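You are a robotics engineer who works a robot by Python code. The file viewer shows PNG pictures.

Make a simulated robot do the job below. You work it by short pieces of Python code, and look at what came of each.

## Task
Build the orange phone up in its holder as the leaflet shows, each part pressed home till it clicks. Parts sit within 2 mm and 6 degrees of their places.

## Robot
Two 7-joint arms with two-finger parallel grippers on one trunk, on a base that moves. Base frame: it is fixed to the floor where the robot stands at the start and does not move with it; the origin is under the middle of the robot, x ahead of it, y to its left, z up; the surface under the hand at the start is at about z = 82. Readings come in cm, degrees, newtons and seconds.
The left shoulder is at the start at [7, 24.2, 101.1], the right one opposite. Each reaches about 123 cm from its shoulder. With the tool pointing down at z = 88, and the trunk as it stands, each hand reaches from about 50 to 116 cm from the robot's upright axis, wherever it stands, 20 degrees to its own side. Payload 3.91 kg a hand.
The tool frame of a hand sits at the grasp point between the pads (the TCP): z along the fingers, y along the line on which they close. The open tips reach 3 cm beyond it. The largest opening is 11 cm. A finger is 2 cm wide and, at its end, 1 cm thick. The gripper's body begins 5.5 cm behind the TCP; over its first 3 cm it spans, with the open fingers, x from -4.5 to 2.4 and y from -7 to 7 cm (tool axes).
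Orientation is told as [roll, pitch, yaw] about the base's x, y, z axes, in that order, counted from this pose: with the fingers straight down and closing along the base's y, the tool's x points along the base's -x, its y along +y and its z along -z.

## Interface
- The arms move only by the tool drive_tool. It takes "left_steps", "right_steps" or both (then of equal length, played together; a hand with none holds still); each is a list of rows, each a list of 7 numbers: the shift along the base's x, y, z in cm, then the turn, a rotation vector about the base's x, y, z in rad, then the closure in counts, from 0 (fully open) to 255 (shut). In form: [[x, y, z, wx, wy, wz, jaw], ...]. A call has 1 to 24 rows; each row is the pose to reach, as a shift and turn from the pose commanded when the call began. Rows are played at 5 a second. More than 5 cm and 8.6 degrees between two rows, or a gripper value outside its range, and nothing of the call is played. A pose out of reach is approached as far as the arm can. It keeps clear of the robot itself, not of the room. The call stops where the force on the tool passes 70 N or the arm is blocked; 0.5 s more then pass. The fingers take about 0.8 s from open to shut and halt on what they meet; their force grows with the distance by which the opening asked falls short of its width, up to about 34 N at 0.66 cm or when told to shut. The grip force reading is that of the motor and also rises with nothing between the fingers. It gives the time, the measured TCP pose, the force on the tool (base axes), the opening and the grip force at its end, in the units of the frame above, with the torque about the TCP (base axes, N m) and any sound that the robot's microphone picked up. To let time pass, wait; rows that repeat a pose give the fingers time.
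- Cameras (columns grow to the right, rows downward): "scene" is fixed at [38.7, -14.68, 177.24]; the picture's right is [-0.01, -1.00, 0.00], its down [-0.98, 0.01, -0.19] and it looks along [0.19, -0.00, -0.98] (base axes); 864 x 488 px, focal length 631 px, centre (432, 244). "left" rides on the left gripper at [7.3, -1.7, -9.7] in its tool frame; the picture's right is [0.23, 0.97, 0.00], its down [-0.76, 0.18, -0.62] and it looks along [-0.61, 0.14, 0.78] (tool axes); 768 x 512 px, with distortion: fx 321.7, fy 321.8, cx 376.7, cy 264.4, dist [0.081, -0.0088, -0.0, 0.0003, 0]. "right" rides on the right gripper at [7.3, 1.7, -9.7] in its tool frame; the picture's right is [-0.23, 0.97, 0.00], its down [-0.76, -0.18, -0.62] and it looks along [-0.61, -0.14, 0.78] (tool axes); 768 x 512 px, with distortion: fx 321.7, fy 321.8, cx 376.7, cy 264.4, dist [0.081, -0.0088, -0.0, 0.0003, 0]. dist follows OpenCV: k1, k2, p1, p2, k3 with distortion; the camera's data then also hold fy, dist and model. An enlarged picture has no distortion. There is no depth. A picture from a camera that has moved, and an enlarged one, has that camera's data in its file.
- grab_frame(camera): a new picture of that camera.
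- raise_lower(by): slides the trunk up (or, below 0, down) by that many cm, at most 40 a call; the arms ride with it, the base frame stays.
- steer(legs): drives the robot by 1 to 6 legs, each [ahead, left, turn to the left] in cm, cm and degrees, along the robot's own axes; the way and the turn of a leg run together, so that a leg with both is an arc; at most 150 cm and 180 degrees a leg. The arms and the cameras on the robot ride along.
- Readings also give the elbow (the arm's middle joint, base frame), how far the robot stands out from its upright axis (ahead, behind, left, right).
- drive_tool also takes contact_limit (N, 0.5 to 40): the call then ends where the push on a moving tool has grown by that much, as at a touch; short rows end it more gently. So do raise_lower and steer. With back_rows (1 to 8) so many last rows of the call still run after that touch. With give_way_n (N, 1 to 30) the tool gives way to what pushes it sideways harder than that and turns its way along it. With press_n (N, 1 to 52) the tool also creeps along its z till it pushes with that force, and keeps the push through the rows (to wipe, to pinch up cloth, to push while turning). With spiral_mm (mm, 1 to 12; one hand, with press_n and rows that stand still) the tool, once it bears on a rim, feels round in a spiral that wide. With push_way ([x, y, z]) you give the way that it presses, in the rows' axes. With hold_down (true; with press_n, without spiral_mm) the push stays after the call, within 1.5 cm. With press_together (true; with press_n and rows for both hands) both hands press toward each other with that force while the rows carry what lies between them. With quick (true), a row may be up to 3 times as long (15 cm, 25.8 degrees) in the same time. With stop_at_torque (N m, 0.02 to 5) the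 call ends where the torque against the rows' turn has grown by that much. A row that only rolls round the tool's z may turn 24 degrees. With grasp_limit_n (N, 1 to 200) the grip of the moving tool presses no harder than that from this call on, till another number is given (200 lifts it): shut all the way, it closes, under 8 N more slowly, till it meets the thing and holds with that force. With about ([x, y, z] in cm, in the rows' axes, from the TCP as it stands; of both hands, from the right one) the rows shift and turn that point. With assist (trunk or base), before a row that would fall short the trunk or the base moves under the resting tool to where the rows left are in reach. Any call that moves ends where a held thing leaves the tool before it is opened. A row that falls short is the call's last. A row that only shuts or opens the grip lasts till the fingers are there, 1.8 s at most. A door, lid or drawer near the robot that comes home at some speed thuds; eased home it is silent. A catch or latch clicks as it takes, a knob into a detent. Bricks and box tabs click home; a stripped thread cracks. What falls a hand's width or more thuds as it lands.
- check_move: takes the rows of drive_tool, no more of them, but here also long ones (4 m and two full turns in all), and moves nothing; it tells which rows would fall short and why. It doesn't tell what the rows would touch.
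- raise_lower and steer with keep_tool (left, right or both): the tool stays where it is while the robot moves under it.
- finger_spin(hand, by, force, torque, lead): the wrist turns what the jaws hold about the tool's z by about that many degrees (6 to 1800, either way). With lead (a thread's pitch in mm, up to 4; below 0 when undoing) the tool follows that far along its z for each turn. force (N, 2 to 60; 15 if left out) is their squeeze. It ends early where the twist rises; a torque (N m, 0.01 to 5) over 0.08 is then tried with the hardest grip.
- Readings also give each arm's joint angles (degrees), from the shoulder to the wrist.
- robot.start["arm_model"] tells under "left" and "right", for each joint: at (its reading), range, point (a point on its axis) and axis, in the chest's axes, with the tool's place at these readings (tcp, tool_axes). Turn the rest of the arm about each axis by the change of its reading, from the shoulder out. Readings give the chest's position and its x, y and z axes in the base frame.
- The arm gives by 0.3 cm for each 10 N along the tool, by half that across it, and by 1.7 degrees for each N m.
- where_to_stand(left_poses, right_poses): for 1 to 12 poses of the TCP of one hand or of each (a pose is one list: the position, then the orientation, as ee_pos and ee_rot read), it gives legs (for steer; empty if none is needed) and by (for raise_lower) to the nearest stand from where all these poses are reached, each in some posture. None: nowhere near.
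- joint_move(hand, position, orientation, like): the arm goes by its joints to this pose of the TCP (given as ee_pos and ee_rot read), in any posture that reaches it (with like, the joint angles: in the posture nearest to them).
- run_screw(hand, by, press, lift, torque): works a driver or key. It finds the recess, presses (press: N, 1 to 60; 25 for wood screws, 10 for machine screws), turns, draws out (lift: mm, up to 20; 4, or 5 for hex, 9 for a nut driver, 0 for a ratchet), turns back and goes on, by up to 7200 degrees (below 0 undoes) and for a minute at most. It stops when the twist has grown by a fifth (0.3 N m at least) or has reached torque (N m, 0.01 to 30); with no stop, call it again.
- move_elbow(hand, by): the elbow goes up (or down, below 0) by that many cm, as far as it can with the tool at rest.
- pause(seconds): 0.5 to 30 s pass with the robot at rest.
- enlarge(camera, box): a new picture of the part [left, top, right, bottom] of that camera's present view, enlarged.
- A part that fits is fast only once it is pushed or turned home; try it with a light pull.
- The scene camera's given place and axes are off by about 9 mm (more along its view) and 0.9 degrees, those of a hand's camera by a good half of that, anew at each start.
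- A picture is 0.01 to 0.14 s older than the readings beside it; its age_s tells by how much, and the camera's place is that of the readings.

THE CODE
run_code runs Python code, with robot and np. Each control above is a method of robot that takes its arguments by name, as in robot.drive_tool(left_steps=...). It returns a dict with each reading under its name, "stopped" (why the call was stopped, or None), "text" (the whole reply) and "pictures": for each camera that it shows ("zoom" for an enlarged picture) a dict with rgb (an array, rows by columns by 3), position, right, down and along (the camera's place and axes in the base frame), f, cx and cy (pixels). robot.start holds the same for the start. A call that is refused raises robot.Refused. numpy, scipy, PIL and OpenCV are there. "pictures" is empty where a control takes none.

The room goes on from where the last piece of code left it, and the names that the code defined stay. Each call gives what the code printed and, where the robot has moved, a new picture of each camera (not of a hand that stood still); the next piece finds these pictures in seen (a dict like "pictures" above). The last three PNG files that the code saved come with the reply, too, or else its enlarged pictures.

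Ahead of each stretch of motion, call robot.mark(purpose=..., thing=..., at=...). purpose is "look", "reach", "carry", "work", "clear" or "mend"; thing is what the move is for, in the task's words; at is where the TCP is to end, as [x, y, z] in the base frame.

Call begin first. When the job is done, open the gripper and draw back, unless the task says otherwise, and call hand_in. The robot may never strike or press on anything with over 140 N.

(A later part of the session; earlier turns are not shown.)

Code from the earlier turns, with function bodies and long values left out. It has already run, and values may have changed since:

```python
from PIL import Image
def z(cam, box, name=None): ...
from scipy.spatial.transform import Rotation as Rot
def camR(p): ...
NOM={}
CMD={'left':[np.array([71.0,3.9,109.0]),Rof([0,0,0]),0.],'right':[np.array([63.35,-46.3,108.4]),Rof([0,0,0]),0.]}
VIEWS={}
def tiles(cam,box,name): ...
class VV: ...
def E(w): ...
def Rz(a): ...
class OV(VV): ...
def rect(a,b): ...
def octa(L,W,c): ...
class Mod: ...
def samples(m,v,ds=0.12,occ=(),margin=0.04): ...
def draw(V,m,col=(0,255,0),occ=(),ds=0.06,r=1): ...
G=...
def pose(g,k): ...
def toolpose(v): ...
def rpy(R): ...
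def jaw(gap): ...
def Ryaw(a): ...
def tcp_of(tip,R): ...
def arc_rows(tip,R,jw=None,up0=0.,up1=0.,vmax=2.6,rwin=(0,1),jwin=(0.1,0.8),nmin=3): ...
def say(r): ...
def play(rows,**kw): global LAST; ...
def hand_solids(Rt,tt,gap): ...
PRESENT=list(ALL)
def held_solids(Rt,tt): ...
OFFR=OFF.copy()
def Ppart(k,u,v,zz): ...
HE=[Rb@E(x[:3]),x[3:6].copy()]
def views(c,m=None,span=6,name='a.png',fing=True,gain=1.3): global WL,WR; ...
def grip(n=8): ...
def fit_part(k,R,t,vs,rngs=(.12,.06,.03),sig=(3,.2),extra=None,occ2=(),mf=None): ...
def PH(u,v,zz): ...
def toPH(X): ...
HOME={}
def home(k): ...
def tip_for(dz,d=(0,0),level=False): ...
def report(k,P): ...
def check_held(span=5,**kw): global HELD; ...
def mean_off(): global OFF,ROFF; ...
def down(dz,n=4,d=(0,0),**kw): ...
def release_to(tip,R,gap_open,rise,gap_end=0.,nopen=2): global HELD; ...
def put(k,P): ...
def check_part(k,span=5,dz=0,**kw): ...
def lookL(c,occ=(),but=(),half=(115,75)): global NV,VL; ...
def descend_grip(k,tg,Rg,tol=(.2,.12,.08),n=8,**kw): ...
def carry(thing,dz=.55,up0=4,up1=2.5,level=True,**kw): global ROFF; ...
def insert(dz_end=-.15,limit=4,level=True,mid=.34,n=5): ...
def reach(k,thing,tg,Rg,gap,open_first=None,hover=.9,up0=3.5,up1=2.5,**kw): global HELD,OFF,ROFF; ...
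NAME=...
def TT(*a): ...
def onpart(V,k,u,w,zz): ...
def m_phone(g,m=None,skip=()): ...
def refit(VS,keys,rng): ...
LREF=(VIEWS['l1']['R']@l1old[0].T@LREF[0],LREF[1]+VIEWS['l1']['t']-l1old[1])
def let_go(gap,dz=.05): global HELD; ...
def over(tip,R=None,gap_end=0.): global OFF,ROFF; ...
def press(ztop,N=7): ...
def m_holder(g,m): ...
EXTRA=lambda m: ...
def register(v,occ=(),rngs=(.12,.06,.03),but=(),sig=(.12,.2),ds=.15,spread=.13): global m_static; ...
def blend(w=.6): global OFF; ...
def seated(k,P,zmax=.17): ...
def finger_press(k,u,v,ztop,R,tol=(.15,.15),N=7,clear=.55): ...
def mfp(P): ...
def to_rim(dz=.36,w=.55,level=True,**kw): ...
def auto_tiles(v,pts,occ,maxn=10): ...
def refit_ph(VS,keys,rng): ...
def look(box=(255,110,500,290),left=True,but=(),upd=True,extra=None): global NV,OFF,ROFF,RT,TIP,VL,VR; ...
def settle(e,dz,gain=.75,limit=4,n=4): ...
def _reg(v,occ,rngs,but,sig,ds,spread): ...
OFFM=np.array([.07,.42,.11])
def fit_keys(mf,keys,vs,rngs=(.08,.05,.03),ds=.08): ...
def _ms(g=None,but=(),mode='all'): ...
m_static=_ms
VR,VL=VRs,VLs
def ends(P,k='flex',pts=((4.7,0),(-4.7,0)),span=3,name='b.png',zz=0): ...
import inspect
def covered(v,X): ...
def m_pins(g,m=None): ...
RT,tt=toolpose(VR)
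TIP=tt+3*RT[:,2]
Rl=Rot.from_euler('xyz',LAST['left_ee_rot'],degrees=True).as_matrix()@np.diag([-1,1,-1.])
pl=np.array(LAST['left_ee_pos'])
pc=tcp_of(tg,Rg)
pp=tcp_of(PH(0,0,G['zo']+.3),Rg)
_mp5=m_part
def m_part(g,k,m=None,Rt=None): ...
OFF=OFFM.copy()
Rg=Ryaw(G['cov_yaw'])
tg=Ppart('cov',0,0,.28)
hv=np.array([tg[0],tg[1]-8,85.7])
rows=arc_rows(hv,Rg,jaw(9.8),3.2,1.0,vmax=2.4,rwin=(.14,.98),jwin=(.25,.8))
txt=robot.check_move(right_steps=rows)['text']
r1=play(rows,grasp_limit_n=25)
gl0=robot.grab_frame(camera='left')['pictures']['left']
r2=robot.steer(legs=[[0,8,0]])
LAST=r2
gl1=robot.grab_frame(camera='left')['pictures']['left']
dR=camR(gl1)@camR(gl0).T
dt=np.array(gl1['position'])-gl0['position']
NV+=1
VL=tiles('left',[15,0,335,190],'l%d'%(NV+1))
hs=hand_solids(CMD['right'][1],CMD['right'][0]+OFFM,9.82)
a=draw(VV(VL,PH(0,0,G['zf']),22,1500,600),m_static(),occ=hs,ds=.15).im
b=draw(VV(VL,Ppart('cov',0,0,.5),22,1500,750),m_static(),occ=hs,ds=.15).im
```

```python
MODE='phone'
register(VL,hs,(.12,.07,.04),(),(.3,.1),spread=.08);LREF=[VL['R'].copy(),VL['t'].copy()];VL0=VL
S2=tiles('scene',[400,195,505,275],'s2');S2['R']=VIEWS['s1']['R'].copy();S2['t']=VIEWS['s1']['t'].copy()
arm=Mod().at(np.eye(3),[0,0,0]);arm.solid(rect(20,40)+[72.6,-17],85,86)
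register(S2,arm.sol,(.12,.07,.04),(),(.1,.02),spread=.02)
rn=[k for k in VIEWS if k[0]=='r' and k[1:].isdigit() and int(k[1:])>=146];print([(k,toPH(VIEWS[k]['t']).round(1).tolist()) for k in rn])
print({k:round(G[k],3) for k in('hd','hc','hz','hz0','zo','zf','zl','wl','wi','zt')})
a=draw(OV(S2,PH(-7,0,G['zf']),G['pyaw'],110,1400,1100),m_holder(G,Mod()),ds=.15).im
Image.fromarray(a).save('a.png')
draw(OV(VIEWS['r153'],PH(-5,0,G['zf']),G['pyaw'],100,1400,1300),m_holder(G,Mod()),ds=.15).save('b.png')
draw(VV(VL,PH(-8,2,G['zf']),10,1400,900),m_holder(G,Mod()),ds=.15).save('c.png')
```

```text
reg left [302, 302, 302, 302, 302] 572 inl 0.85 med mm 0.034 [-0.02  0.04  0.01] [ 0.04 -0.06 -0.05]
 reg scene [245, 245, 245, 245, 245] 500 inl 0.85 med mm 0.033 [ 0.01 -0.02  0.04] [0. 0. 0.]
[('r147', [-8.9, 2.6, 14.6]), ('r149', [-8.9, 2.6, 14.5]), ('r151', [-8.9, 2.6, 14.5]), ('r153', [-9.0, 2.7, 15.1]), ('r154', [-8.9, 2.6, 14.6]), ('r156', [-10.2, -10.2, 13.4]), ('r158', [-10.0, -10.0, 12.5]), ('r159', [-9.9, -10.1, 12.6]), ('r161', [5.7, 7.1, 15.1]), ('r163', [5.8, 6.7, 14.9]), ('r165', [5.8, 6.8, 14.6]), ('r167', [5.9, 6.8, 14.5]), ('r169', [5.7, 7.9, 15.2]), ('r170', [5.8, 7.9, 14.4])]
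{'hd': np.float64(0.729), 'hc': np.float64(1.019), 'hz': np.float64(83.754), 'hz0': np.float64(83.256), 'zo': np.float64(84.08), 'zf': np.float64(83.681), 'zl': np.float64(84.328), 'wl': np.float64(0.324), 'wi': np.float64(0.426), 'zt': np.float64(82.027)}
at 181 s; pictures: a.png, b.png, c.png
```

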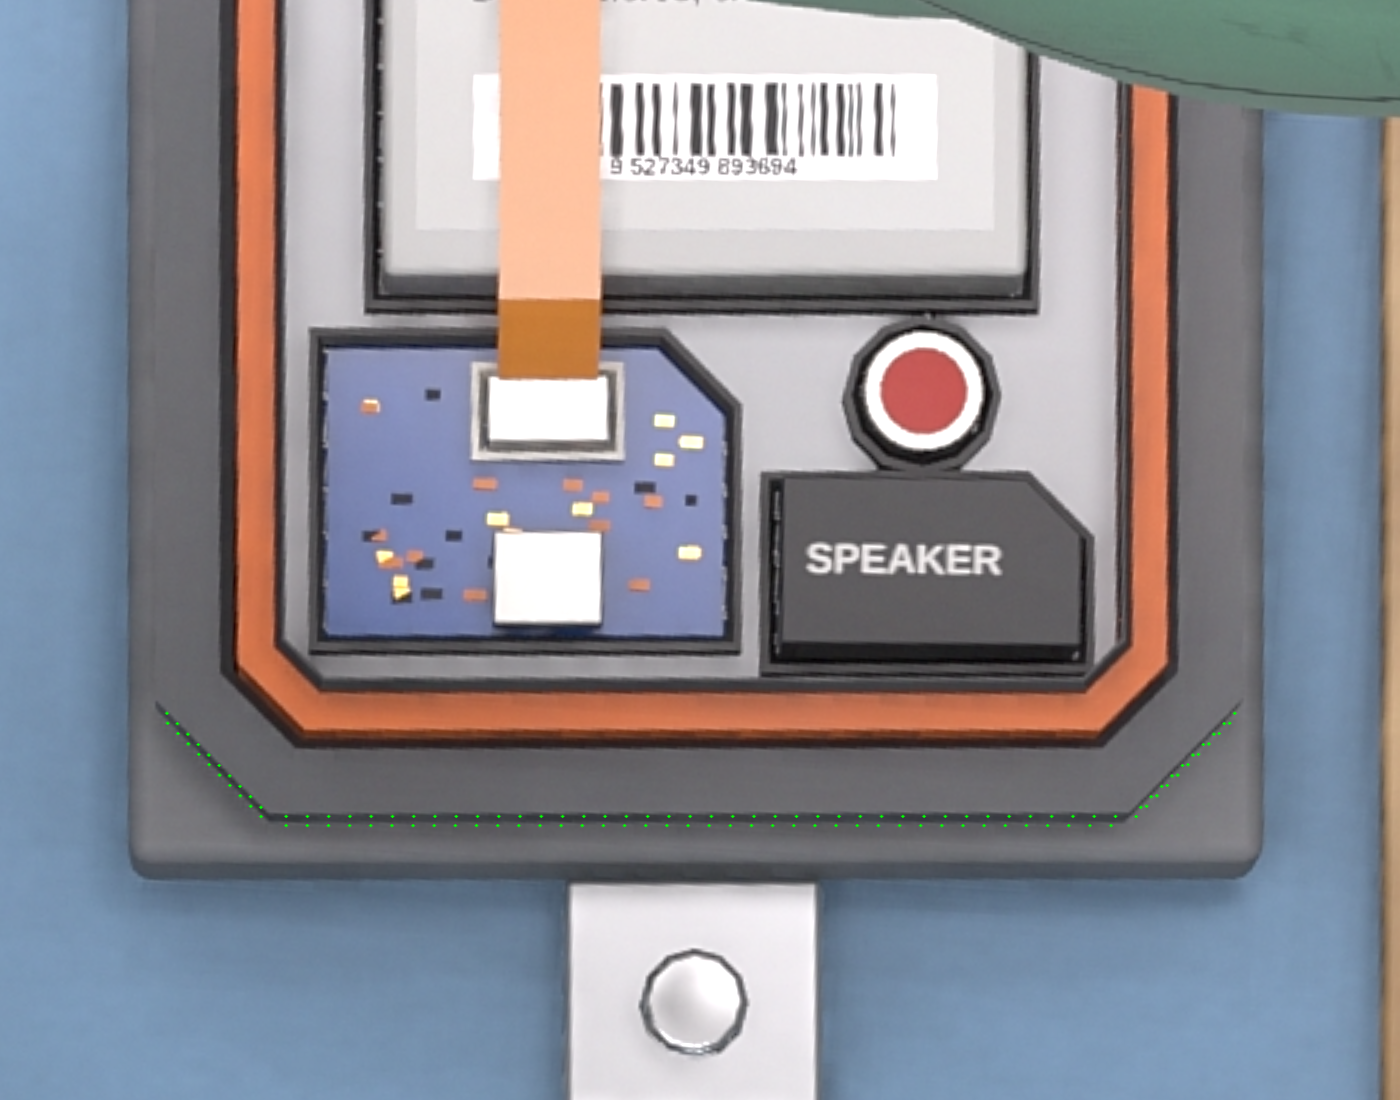

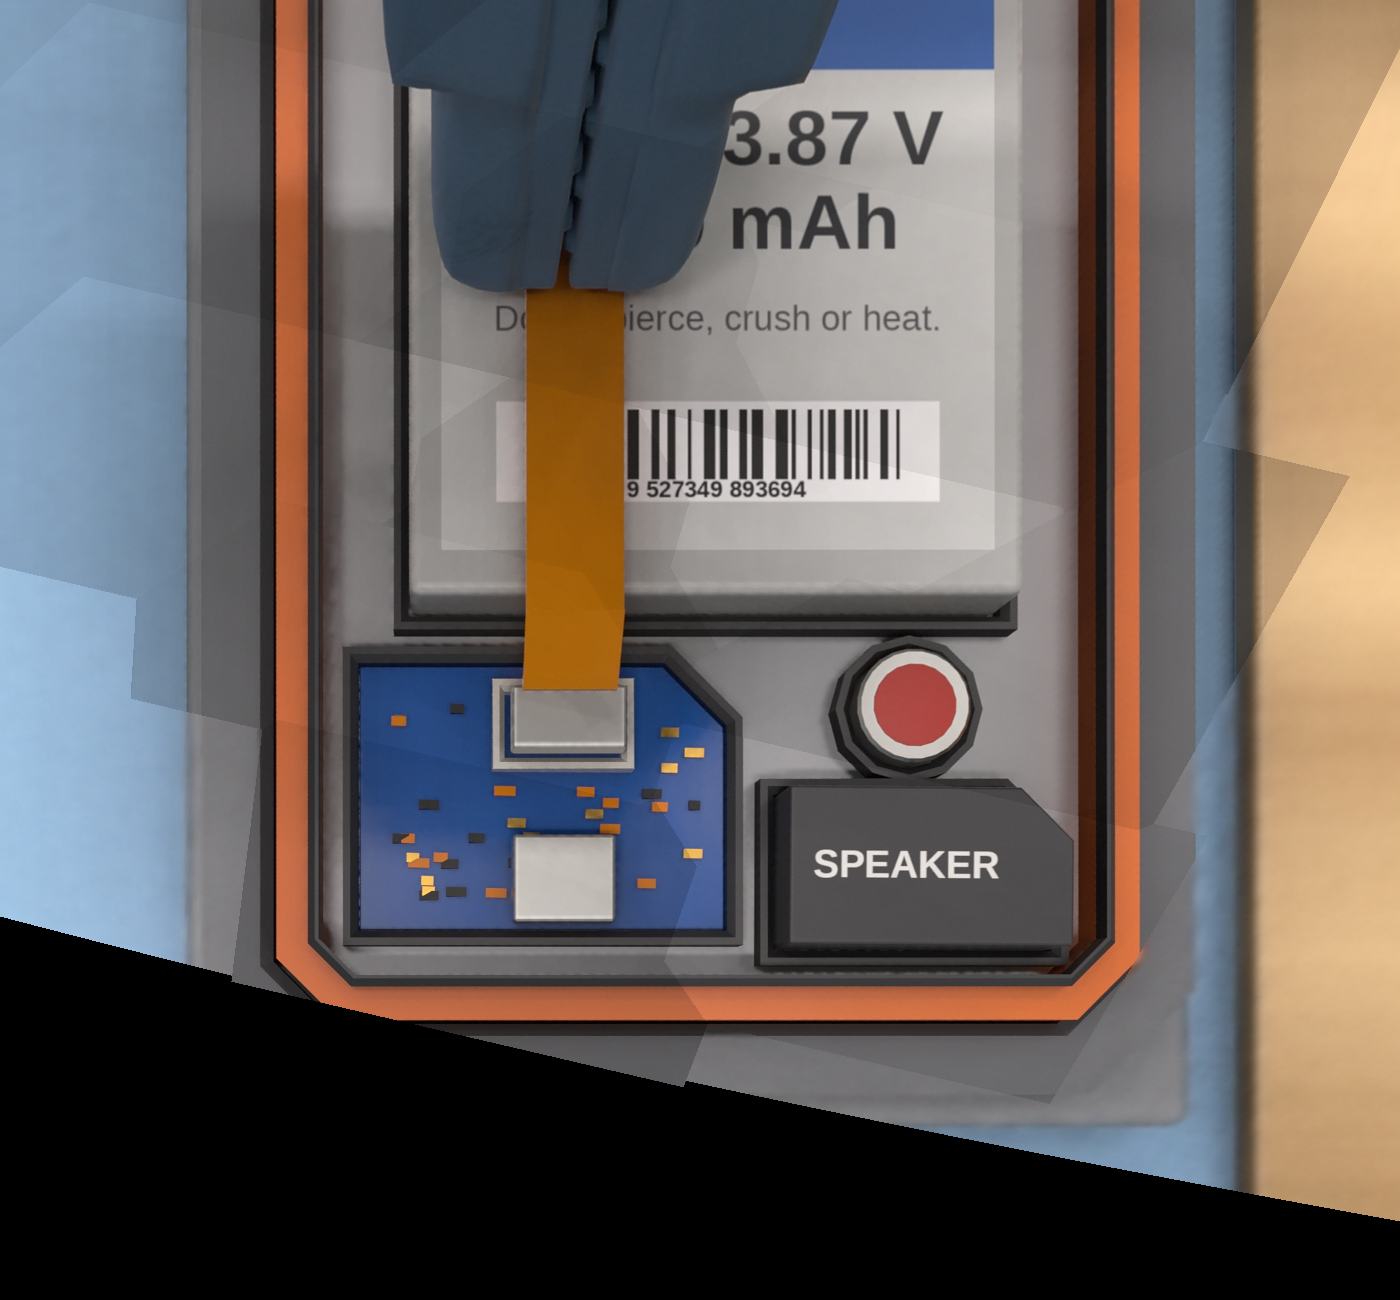

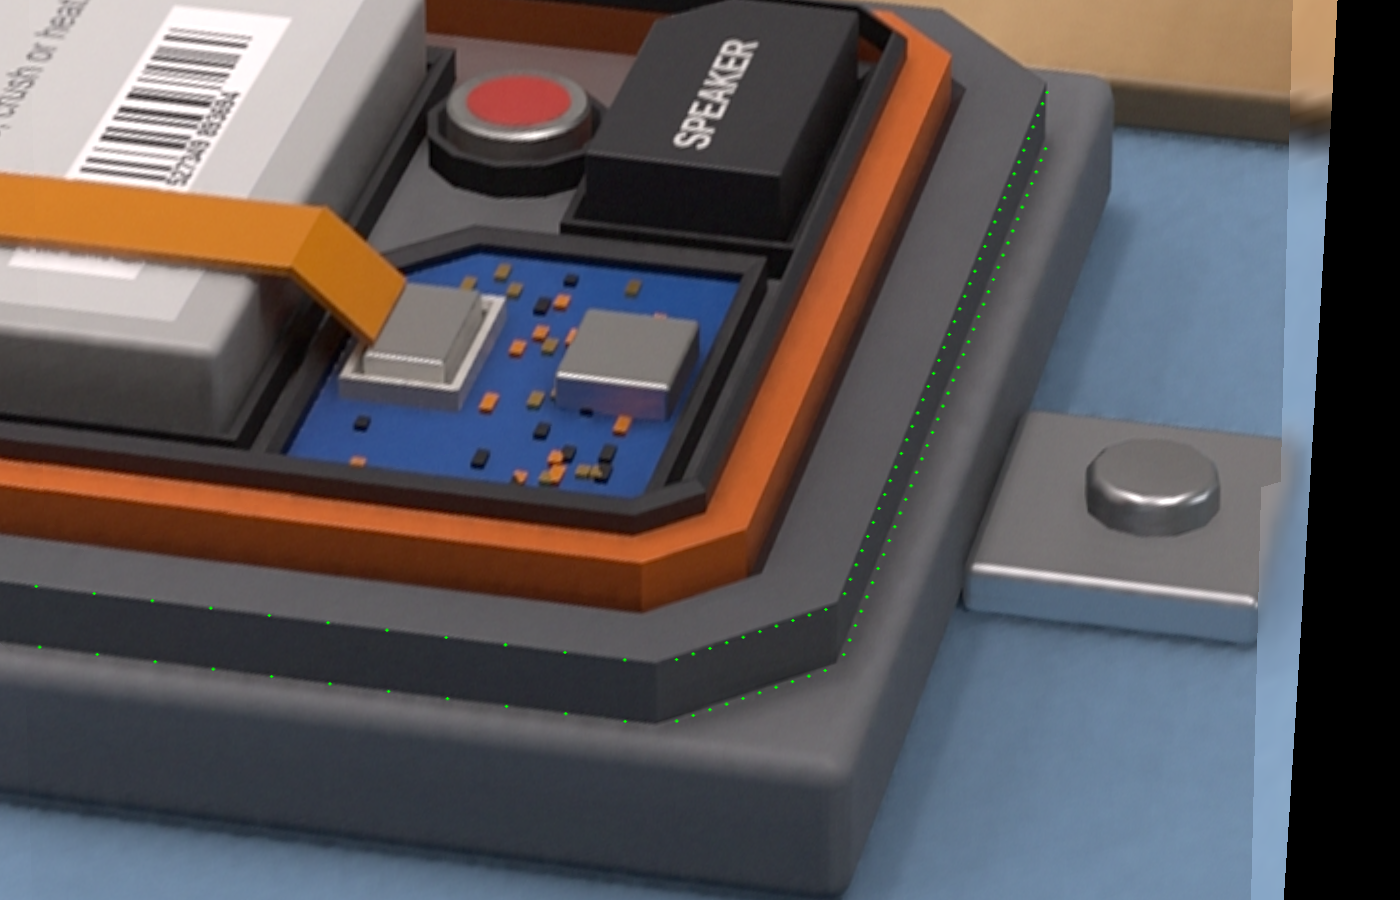

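```python
MODE='table'
S3=tiles('scene',[280,180,360,260],'s3');S3['R']=S2['R'].copy();S3['t']=S2['t'].copy()
fit_keys(lambda g:m_part(g,'cov'),['cov_x','cov_y','cov_yaw','cov_su','cov_sp','cov_sw','cov_sl','cov_wu','cov_wv','cov_wa','cov_wb'],[VIEWS['s0']],rngs=(.08,.05,.03))
G['cov_z']=G['zt']
MODE='all';look(box=(245,0,480,305),left=False)
VL['gap_']=1
def mfc(g):
    m=m_part(g,'cov');return m
fit_keys(mfc,['cov_x','cov_y','cov_z','cov_yaw','cov_h','cov_L','cov_W','cov_c','cov_su','cov_sp','cov_sw','cov_sl','cov_sh','cov_wu','cov_wv','cov_wa','cov_wb'],[VIEWS['s0'],VL,VR,VIEWS['l0']],rngs=(.1,.06,.04))
views(Ppart('cov',0,0,.9),m_static(),span=20)
```

```text
[(723, 0.028)] {'cov_x': 63.014, 'cov_y': 1.535, 'cov_yaw': 2.071, 'cov_su': -0.446, 'cov_sp': 0.9, 'cov_sw': 0.499, 'cov_sl': 6.001, 'cov_wu': 7.145, 'cov_wv': 1.727, 'cov_wa': 1.623, 'cov_wb': 3.382}
 reg right [307, 176, 241, 537, 553] 1157 inl 0.75 med mm 0.049 [-0.2  -0.06  0.15] [-0.06 -0.12 -0.02]
 tip [62.927  1.409 85.742] rpy [-0.34 -0.09  2.05] | vs cmd [-0.     0.439  0.152] [-0.33 -0.11  0.01] | vs cam read [0.042 0.256 0.083]
[(718, 0.058), (605, 0.06), (493, 0.031), (136, 0.066)] {'cov_x': 63.016, 'cov_y': 1.536, 'cov_z': 82.035, 'cov_yaw': 2.127, 'cov_h': 0.896, 'cov_L': 8.691, 'cov_W': 4.189, 'cov_c': 0.59, 'cov_su': -0.475, 'cov_sp': 0.898, 'cov_sw': 0.504, 'cov_sl': 5.986, 'cov_sh': 0.095, 'cov_wu': 7.147, 'cov_wv': 1.714, 'cov_wa': 1.622, 'cov_wb': 3.374}
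at 181 s; pictures: a.png
```

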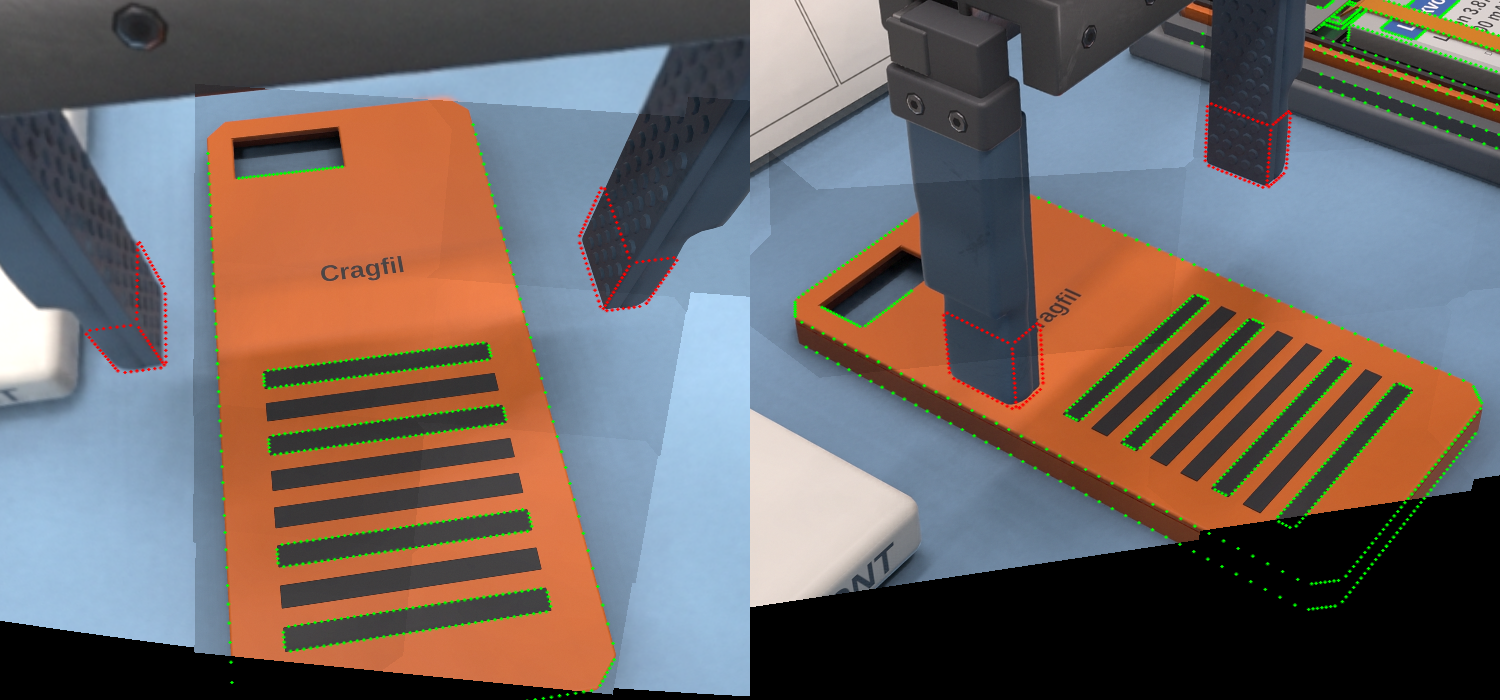

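```python
mc=m_part(G,'cov')
ims=[[draw(VV(VL,Ppart('cov',u,w,.5),3,700,520),mc,ds=.15).im for u,w in((8.2,3.9),(-8.5,-3.6))],[draw(VV(S3,Ppart('cov',u,w,.5),3,700,520),mc,ds=.15).im for u,w in((-7.9,3.4),(-7.9,-3.4))]]
Image.fromarray(np.vstack([np.hstack(r) for r in ims])).save('a.png')
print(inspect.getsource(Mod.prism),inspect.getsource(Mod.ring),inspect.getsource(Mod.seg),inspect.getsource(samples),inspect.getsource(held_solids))
```

```text
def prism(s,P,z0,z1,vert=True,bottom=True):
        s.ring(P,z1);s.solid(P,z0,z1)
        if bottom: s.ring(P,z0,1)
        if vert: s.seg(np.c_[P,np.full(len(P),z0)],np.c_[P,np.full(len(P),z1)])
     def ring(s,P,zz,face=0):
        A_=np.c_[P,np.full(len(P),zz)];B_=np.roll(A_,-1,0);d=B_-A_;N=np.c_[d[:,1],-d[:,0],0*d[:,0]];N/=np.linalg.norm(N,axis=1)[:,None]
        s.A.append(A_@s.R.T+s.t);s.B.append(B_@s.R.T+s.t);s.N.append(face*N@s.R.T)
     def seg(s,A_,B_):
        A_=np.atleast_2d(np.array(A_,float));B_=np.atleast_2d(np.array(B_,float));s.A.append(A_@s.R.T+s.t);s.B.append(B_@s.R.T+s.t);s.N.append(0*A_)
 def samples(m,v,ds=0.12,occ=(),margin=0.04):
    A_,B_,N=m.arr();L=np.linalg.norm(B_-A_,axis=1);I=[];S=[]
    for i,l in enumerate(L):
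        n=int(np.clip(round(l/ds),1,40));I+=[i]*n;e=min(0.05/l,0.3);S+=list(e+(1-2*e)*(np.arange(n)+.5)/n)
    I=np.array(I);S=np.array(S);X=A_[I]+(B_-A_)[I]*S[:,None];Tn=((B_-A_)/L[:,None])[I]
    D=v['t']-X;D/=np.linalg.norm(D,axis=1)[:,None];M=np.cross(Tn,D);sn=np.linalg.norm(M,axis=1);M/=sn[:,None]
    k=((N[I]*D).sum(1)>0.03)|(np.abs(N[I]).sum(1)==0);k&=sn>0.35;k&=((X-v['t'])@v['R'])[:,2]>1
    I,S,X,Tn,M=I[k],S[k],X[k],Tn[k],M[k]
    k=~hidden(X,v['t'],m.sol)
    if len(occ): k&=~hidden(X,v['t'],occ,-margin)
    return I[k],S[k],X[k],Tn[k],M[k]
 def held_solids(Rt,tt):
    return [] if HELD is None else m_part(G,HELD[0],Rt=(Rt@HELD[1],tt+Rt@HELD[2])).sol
at 181 s; pictures: a.png
```

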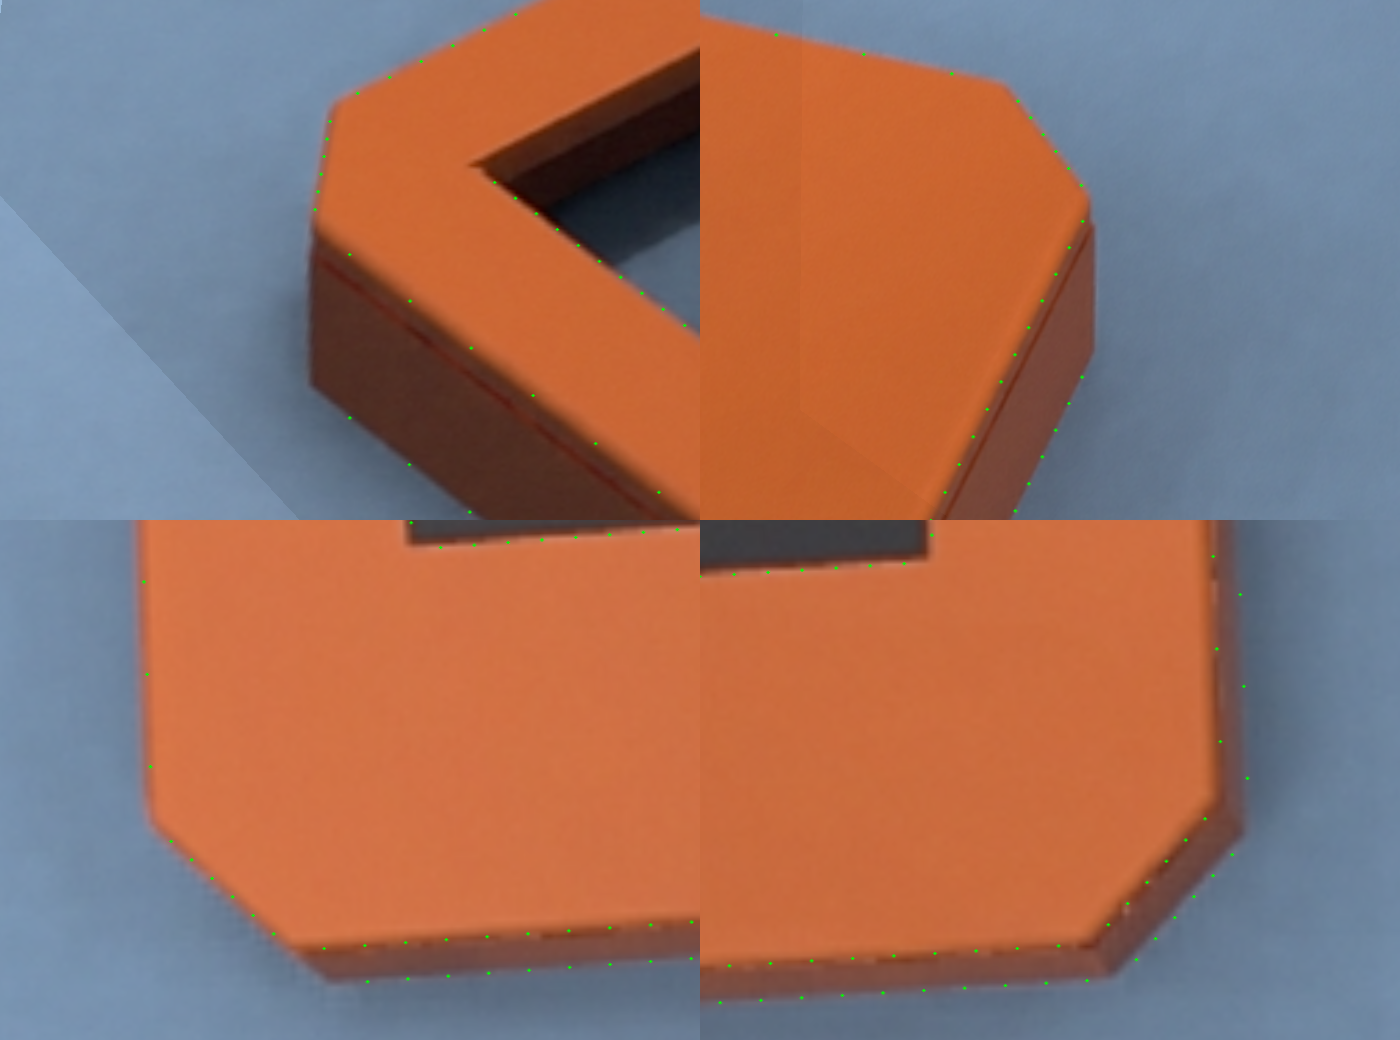

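```python
G.update(cov_L=8.7,cov_W=4.2,cov_c=.6,cov_h=.91,cov_sh=.07)
def m_part(g,k,m=None,Rt=None):
    if k!='cov': return _mp5(g,k,m,Rt)
    m=(m or Mod()).at(*(Rt or pose(g,k)));h=g['cov_h'];P=octa(g['cov_L'],g['cov_W'],g['cov_c']);m.solid(P,0,h);m.ring(P,0,1);m.ring(P,h,-1)
    m.seg(np.c_[P,np.zeros(8)],np.c_[P,np.full(8,.75)])
    for i in (0,2,5,7): m.ring(rect(g['cov_sw'],g['cov_sl'])+[g['cov_su']-i*g['cov_sp'],0],h+g['cov_sh'])
    m.ring(rect(g['cov_wa'],g['cov_wb'])+[g['cov_wu'],g['cov_wv']],h+.002,1)
    return m
fit_keys(mfc,['cov_x','cov_y','cov_z','cov_yaw','cov_h','cov_su','cov_sh','cov_wu','cov_wv'],[VIEWS['s0'],S3,VL,VR],rngs=(.06,.04))
Rg=Ryaw(G['cov_yaw']);tg=Ppart('cov',0,0,.25);blend(.6);ROFF=np.eye(3)
rows=arc_rows(tg,Rg,nmin=6);txt=robot.check_move(right_steps=rows)['text'];print(txt);assert txt.startswith('every')
play(rows);look(box=(230,0,490,305),left=False);e=(TIP-tg)@Rg;print(' err in tool axes',e.round(3))
if (np.abs(e)<(.4,.3,.2)).all():
    grip(25);print(LAST['right_finger_gap'])
```

```text
[(630, 0.069), (463, 0.151), (572, 0.048), (494, 0.04)] {'cov_x': 63.016, 'cov_y': 1.54, 'cov_z': 82.061, 'cov_yaw': 2.136, 'cov_h': 0.858, 'cov_su': -0.473, 'cov_sh': 0.106, 'cov_wu': 7.15, 'cov_wv': 1.705}
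every row is in reach
time_s: 182.1 | ee_pos: [63.04, 1.19, 85.34] | ee_rot: [-0.2, 0.0, 1.8] | wrist_force: [0.9, 0.8, -0.7] | ft_torque: [0.01, -0.02, 0.01] | finger_gap: 9.82 | finger_force: 0.0 | joint angles: [-59.5, 146.6, 59.6, 120.7, 106.1, -67.5, 75.5] | right joints allow a turn about the tool's z of: [90.0, -240.0]
 reg right [404, 200, 404, 202, 404] 698 inl 0.91 med mm 0.023 [ 0.   -0.06  0.07] [-0.11 -0.02 -0.04]
 tip [63.066  1.489 82.4  ] rpy [-0.28 -0.08  2.04] | vs cmd [0.073 0.395 0.224] [-0.28 -0.09 -0.1 ] | vs cam read [-0.017  0.359  0.06 ]
 err in tool axes [-0.047 -0.053 -0.089]
time_s: 183.5 | ee_pos: [63.04, 1.24, 85.32] | ee_rot: [-0.5, 0.1, 2.0] | wrist_force: [0.4, 0.3, 0.4] | mean force: [0.28, -0.08, -0.05] | ft_torque: [-0.01, -0.02, 0.0] | finger_gap: 8.36 | finger_force: 20.3 | joint angles: [-59.5, 146.7, 59.6, 120.6, 106.3, -67.7, 75.5] | right joints allow a turn about the tool's z of: [90.0, -240.0]
8.36
at 184 s; pictures: scene, right, 2211_zoom.png, 2212_zoom.png, 2213_zoom.png
```

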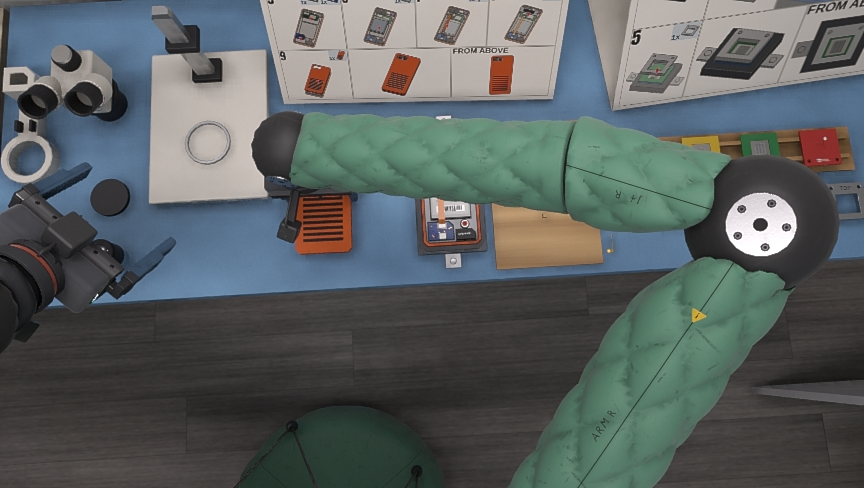

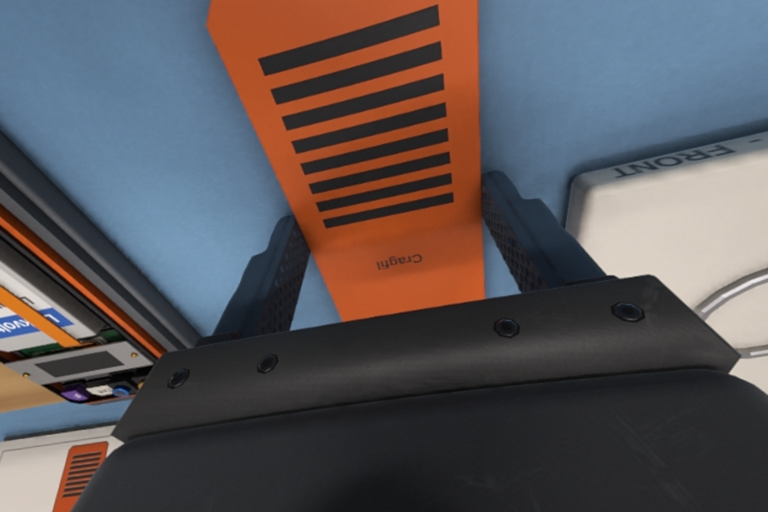

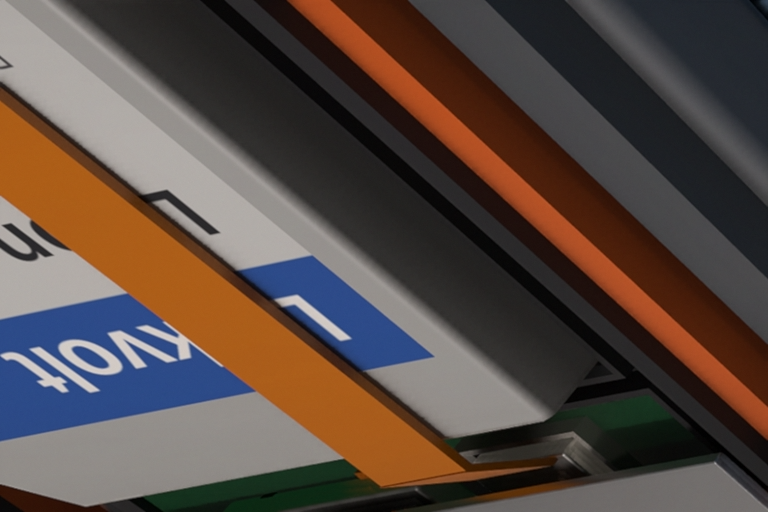

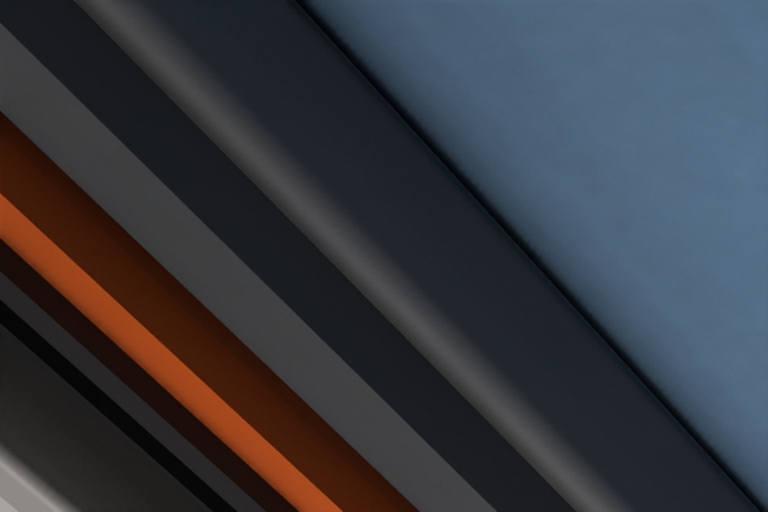

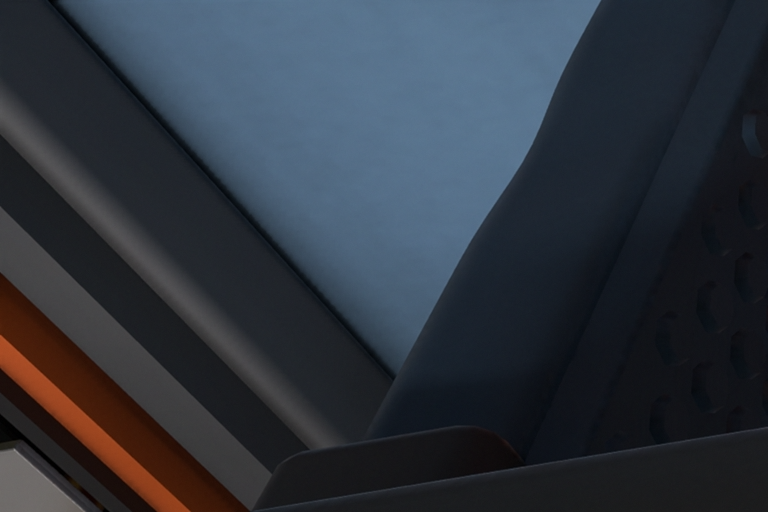

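```python
def lookR():
    global NV,VR
    NV+=1;v=tiles('right',[205,0,490,305],'r%d'%(NV+1));VR=v;v['gap']=LAST['right_finger_gap']
    Rr=camR(v['full'])@NOM['right'][0].T;tr=v['full']['position']-Rr@np.array([7.3,1.7,-9.7]);v['tool_read']=(Rr,tr)
    v['R']=Rr@HE[0];v['t']=tr+OFFR+Rr@HE[1];return toolpose(v)
Rt,tt=lookR();P_=fit_part('cov',*pose(G,'cov'),[VR],rngs=(.2,.15,.06,.03),sig=(1,.3))
HELD=['cov',Rt.T@P_[0],Rt.T@(P_[1]-tt)];PRESENT.remove('cov');print(HELD[2],Rot.from_matrix(Ryaw(0)@HELD[1]).as_rotvec()*57.3)
def lookC(dz=None):
    global VL,NV,SC,OFF,ROFF,TIP,RT,HELD
    Rt,tt=lookR()
    if HELD is not None:
        P=fit_part('cov',Rt@HELD[1],tt+Rt@HELD[2],[VR],rngs=(.12,.06,.03),sig=(1,.1));HELD=['cov',Rt.T@P[0],Rt.T@(P[1]-tt)]
        print(' in tool',HELD[2].round(3),(Rot.from_matrix(Ryaw(0)@HELD[1]).as_rotvec()*57.3).round(2))
    else: P=(home('cov')[0],home('cov')[1]+[0,0,dz])
    hs=hand_solids(Rt,tt,LAST['right_finger_gap']);ex=Mod().at(Rt,tt);ex.solid(rect(9,4.5)+[5.5,1.3],-14,-8.5)
    arm=Mod().at(np.eye(3),[0,0,0]);arm.solid(rect(20,40)+[tt[0]+8.6,-17],86,87)
    NV+=1;VL=tiles('left',[20,70,240,190],'l%d'%(NV+1));VL['R']=LREF[0].copy();VL['t']=LREF[1].copy()
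    big=Mod().at(*P);big.solid(octa(8.85,4.3,.6),-.08,1.1)
    register(VL,hs+big.sol+ex.sol,(.08,.05,.03),('cov',),(.06,.03),spread=.03)
    SC=tiles('scene',[385,185,520,262],'s%d'%(NV+1));SC['R']=S2['R'].copy();SC['t']=S2['t'].copy()
    P=fit_part('cov',*P,[VL,SC],rngs=(.22,.12,.06,.04),sig=(.6,.3),occ2=ex.sol);report('cov',P)
    if HELD is not None:
        RT=P[0]@HELD[1].T;t2=P[1]-RT@HELD[2];TIP=t2+3*RT[:,2];OFF=t2-CMD['right'][0];ROFF=RT@CMD['right'][1].T;print(' OFF',OFF.round(3),(Rot.from_matrix(ROFF).as_rotvec()*57.3).round(2),'vs read',(t2-tt).round(3))
    m=m_static(but=('cov',));m_part(G,'cov',m,Rt=P)
    a=draw(VV(VL,PH(0,1.5,G['zf']+.6),20,1500,560),m,occ=hs+ex.sol,ds=.2).im;b=draw(OV(SC,PH(-6.8,0,G['zf']),G['pyaw'],110,1500,700),m,occ=hs+ex.sol,ds=.2).im
    Image.fromarray(np.vstack([a,b])).save('a.png');return P
assert abs(HELD[2][0])<.3 and abs(HELD[2][1])<.12 and 3.1<HELD[2][2]<3.5
MODE='phone';OFF=np.array([.06,.45,.16]);ROFF=np.eye(3)
tp,Rp=tip_for(1.05,level=True);rows=arc_rows(tp,Rp,None,5,2,vmax=2.2,rwin=(.1,.92))
txt=robot.check_move(right_steps=rows)['text'];print(len(rows),rpy(Rp).round(1),txt);assert txt.startswith('every');print(np.round(rows,1)[:,:3].tolist())
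robot.mark(purpose='carry',thing=NAME['cov'],at=tcp_of(*tip_for(0.1)).round(1).tolist())
play(rows);P_=lookC()
```

```text
fit cov [('right', 448, 506, 0.012)] moved [-0.09  0.08 -0.14] [ 0.053 -0.039  0.04 ] sd [0.09 0.06 0.02] [0.001 0.002 0.004]
[ 0.03350806 -0.00063893  3.29267924] [ 0.36232952 -0.09921441  0.08255758]
16 [0.  0.  2.7] every row is in reach
[[0.0, -0.0, 0.3], [0.0, -0.0, 1.0], [0.0, -0.3, 2.0], [0.1, -1.2, 3.2], [0.1, -2.7, 4.0], [0.2, -4.5, 4.6], [0.3, -6.5, 4.9], [0.4, -8.6, 5.1], [0.5, -10.7, 5.2], [0.5, -12.8, 5.1], [0.6, -14.7, 5.0], [0.7, -16.4, 4.8], [0.7, -17.8, 4.4], [0.8, -18.8, 4.0], [0.8, -19.1, 3.3], [0.8, -19.1, 3.1]]
time_s: 187.7 | ee_pos: [63.72, -17.83, 88.39] | ee_rot: [-0.3, 0.2, 2.5] | wrist_force: [0.7, 0.1, 0.2] | ft_torque: [-0.01, -0.01, -0.03] | finger_gap: 8.36 | finger_force: 20.3 | joint angles: [-48.3, 128.7, 48.0, 122.8, 107.3, -71.4, 56.8] | right joints allow a turn about the tool's z of: [120.0, -230.0]
 fit cov [('right', 448, 506, 0.011)] moved [0.01 0.   0.  ] [0.    0.001 0.001] sd [0.09 0.06 0.02] [0.001 0.002 0.004]
 in tool [0.033 0.    3.292] [ 0.38 -0.1   0.09]
 reg left [115, 115, 115, 115, 114] 146 inl 0.89 med mm 0.045 [-0.04  0.01 -0.03] [-0.   -0.02  0.  ]
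 fit cov [('left', 620, 700, 0.042), ('scene', 143, 213, 0.048)] moved [-0.22 -0.22 -0.01] [ 0.029 -0.067  0.073] sd [0.05 0.03 0.04] [0.003 0.006 0.004]
 cov vs home: duvz [-0.051  0.055  1.164] rot [-0.18 -0.07 -0.19]
 OFF [0.006 0.533 0.273] [-0.56  0.   -0.19] vs read [ 0.019 -0.057  0.073]
at 188 s; pictures: scene, right, a.png
```

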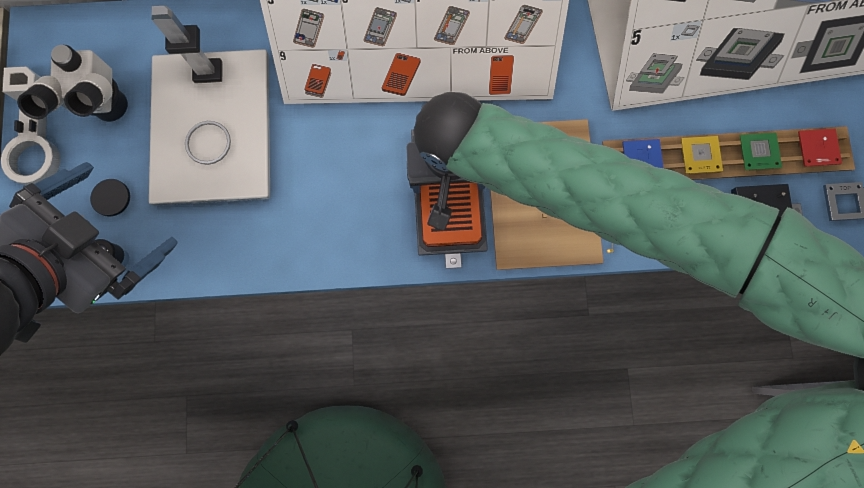

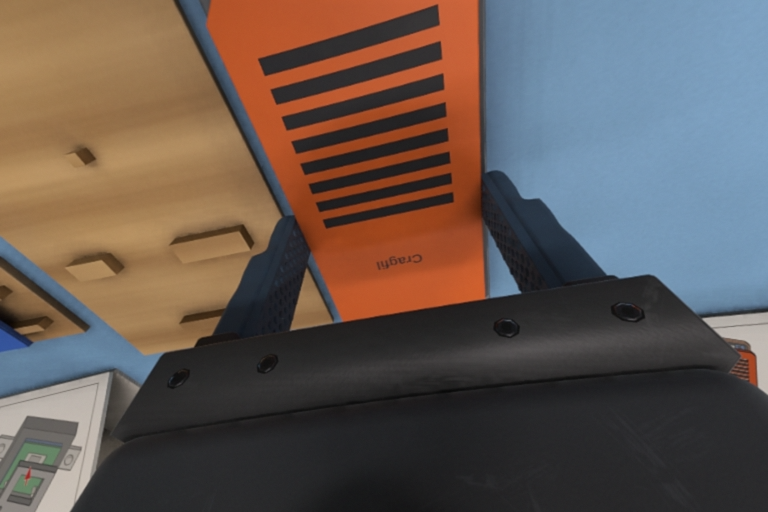

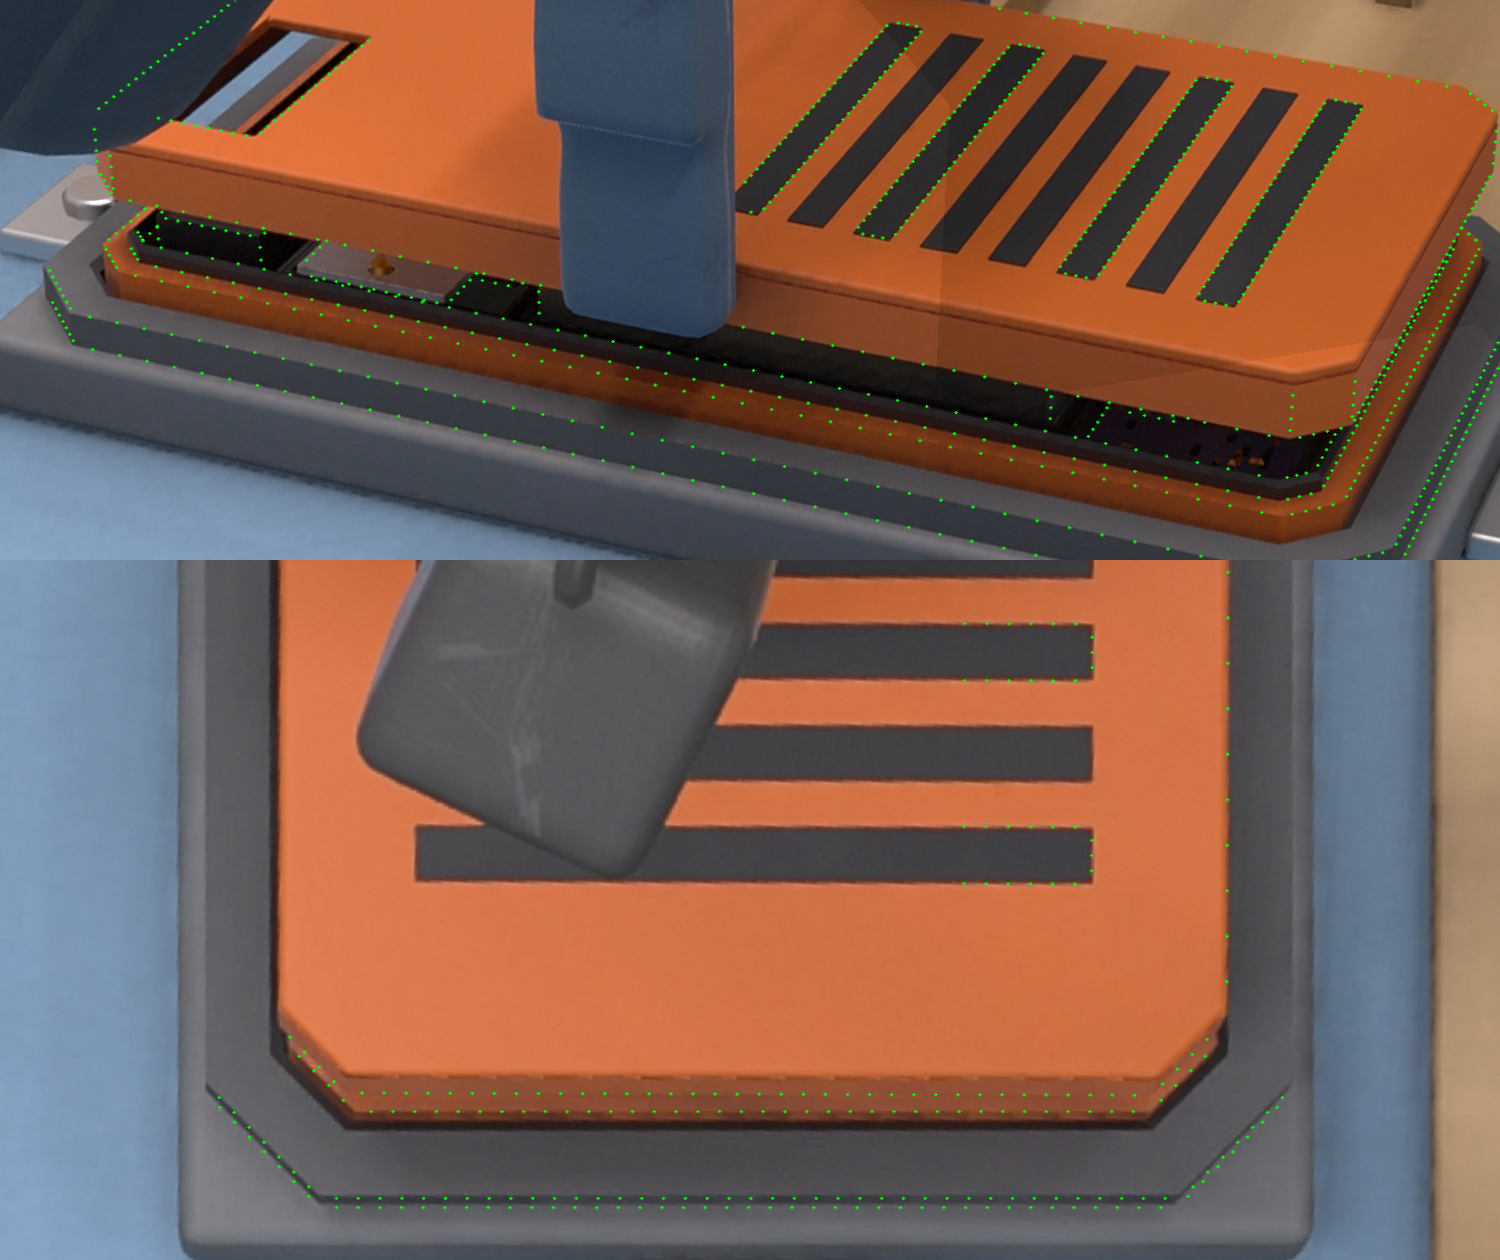

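```python
def move_cov(P,dz_to,gain=.8,n=4,**kw):
    Rh,th=home('cov');d=th-P[1];rv=Rot.from_matrix(Rh@P[0].T).as_rotvec()*[.6,.6,.8];j=CMD['right'][2]
    return play([[d[0]*gain*min(1,2*i/n),d[1]*gain*min(1,2*i/n),(d[2]+dz_to)*i/n,*(rv*min(1,2*i/n)),j] for i in range(1,n+1)],**kw)
move_cov(P_,.40,contact_limit=5);P_=lookC()
```

```text
time_s: 188.8 | ee_pos: [63.71, -17.9, 87.82] | ee_rot: [-0.3, 0.3, 2.5] | wrist_force: [-0.2, 0.4, 1.1] | ft_torque: [-0.01, 0.0, 0.05] | finger_gap: 8.36 | finger_force: 20.5 | joint angles: [-48.7, 128.8, 47.6, 122.9, 106.8, -70.9, 57.0] | right joints allow a turn about the tool's z of: [120.0, -230.0]
 fit cov [('right', 448, 506, 0.008)] moved [-0.02 -0.   -0.  ] [-0.    -0.     0.001] sd [0.09 0.06 0.02] [0.001 0.002 0.004]
 in tool [ 0.033 -0.001  3.292] [ 0.35 -0.1   0.08]
Traceback (most recent call last):
  File "code27", line 11, in register
    c=[run(np.r_[0,0,0,a*spread,b*spread,0],rngs,.3) for a,b in((0,0),(1,1),(-1,1),(1,-1),(-1,-1))]
       ~~~^^^^^^^^^^^^^^^^^^^^^^^^^^^^^^^^^^^^^^^^^^
  File "code27", line 9, in run
    x=least_squares(f,x,x_scale=[.01]*3+[.1]*3,max_nfev=20).x
      ~~~~~~~~~~~~~^^^^^^^^^^^^^^^^^^^^^^^^^^^^^^^^^^^^^^^^
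  File "code27", line 8, in f
    r=k*eres(AB,o,E(x[:3])@Ri,ti+x[3:]);return np.r_[np.sign(r)*np.sqrt(np.log1p(r*r)),x[:3]/np.radians(sig[0]*(.3 if rng>.05 else 1)),x[3:]/sig[1]]
        ~~~~^^^^^^^^^^^^^^^^^^^^^^^^^^^
  File "code15", line 58, in eres
    X=AB[0][ob['I']]+(AB[1]-AB[0])[ob['I']]*ob['S'][:,None];return (((X-t)@R)*ob['n']).sum(1)*ob['w']
            ~~^^^^^
TypeError: 'NoneType' object is not subscriptable
at 189 s; pictures: scene, right, 2267_zoom.png, 2268_zoom.png, 2269_zoom.png
```

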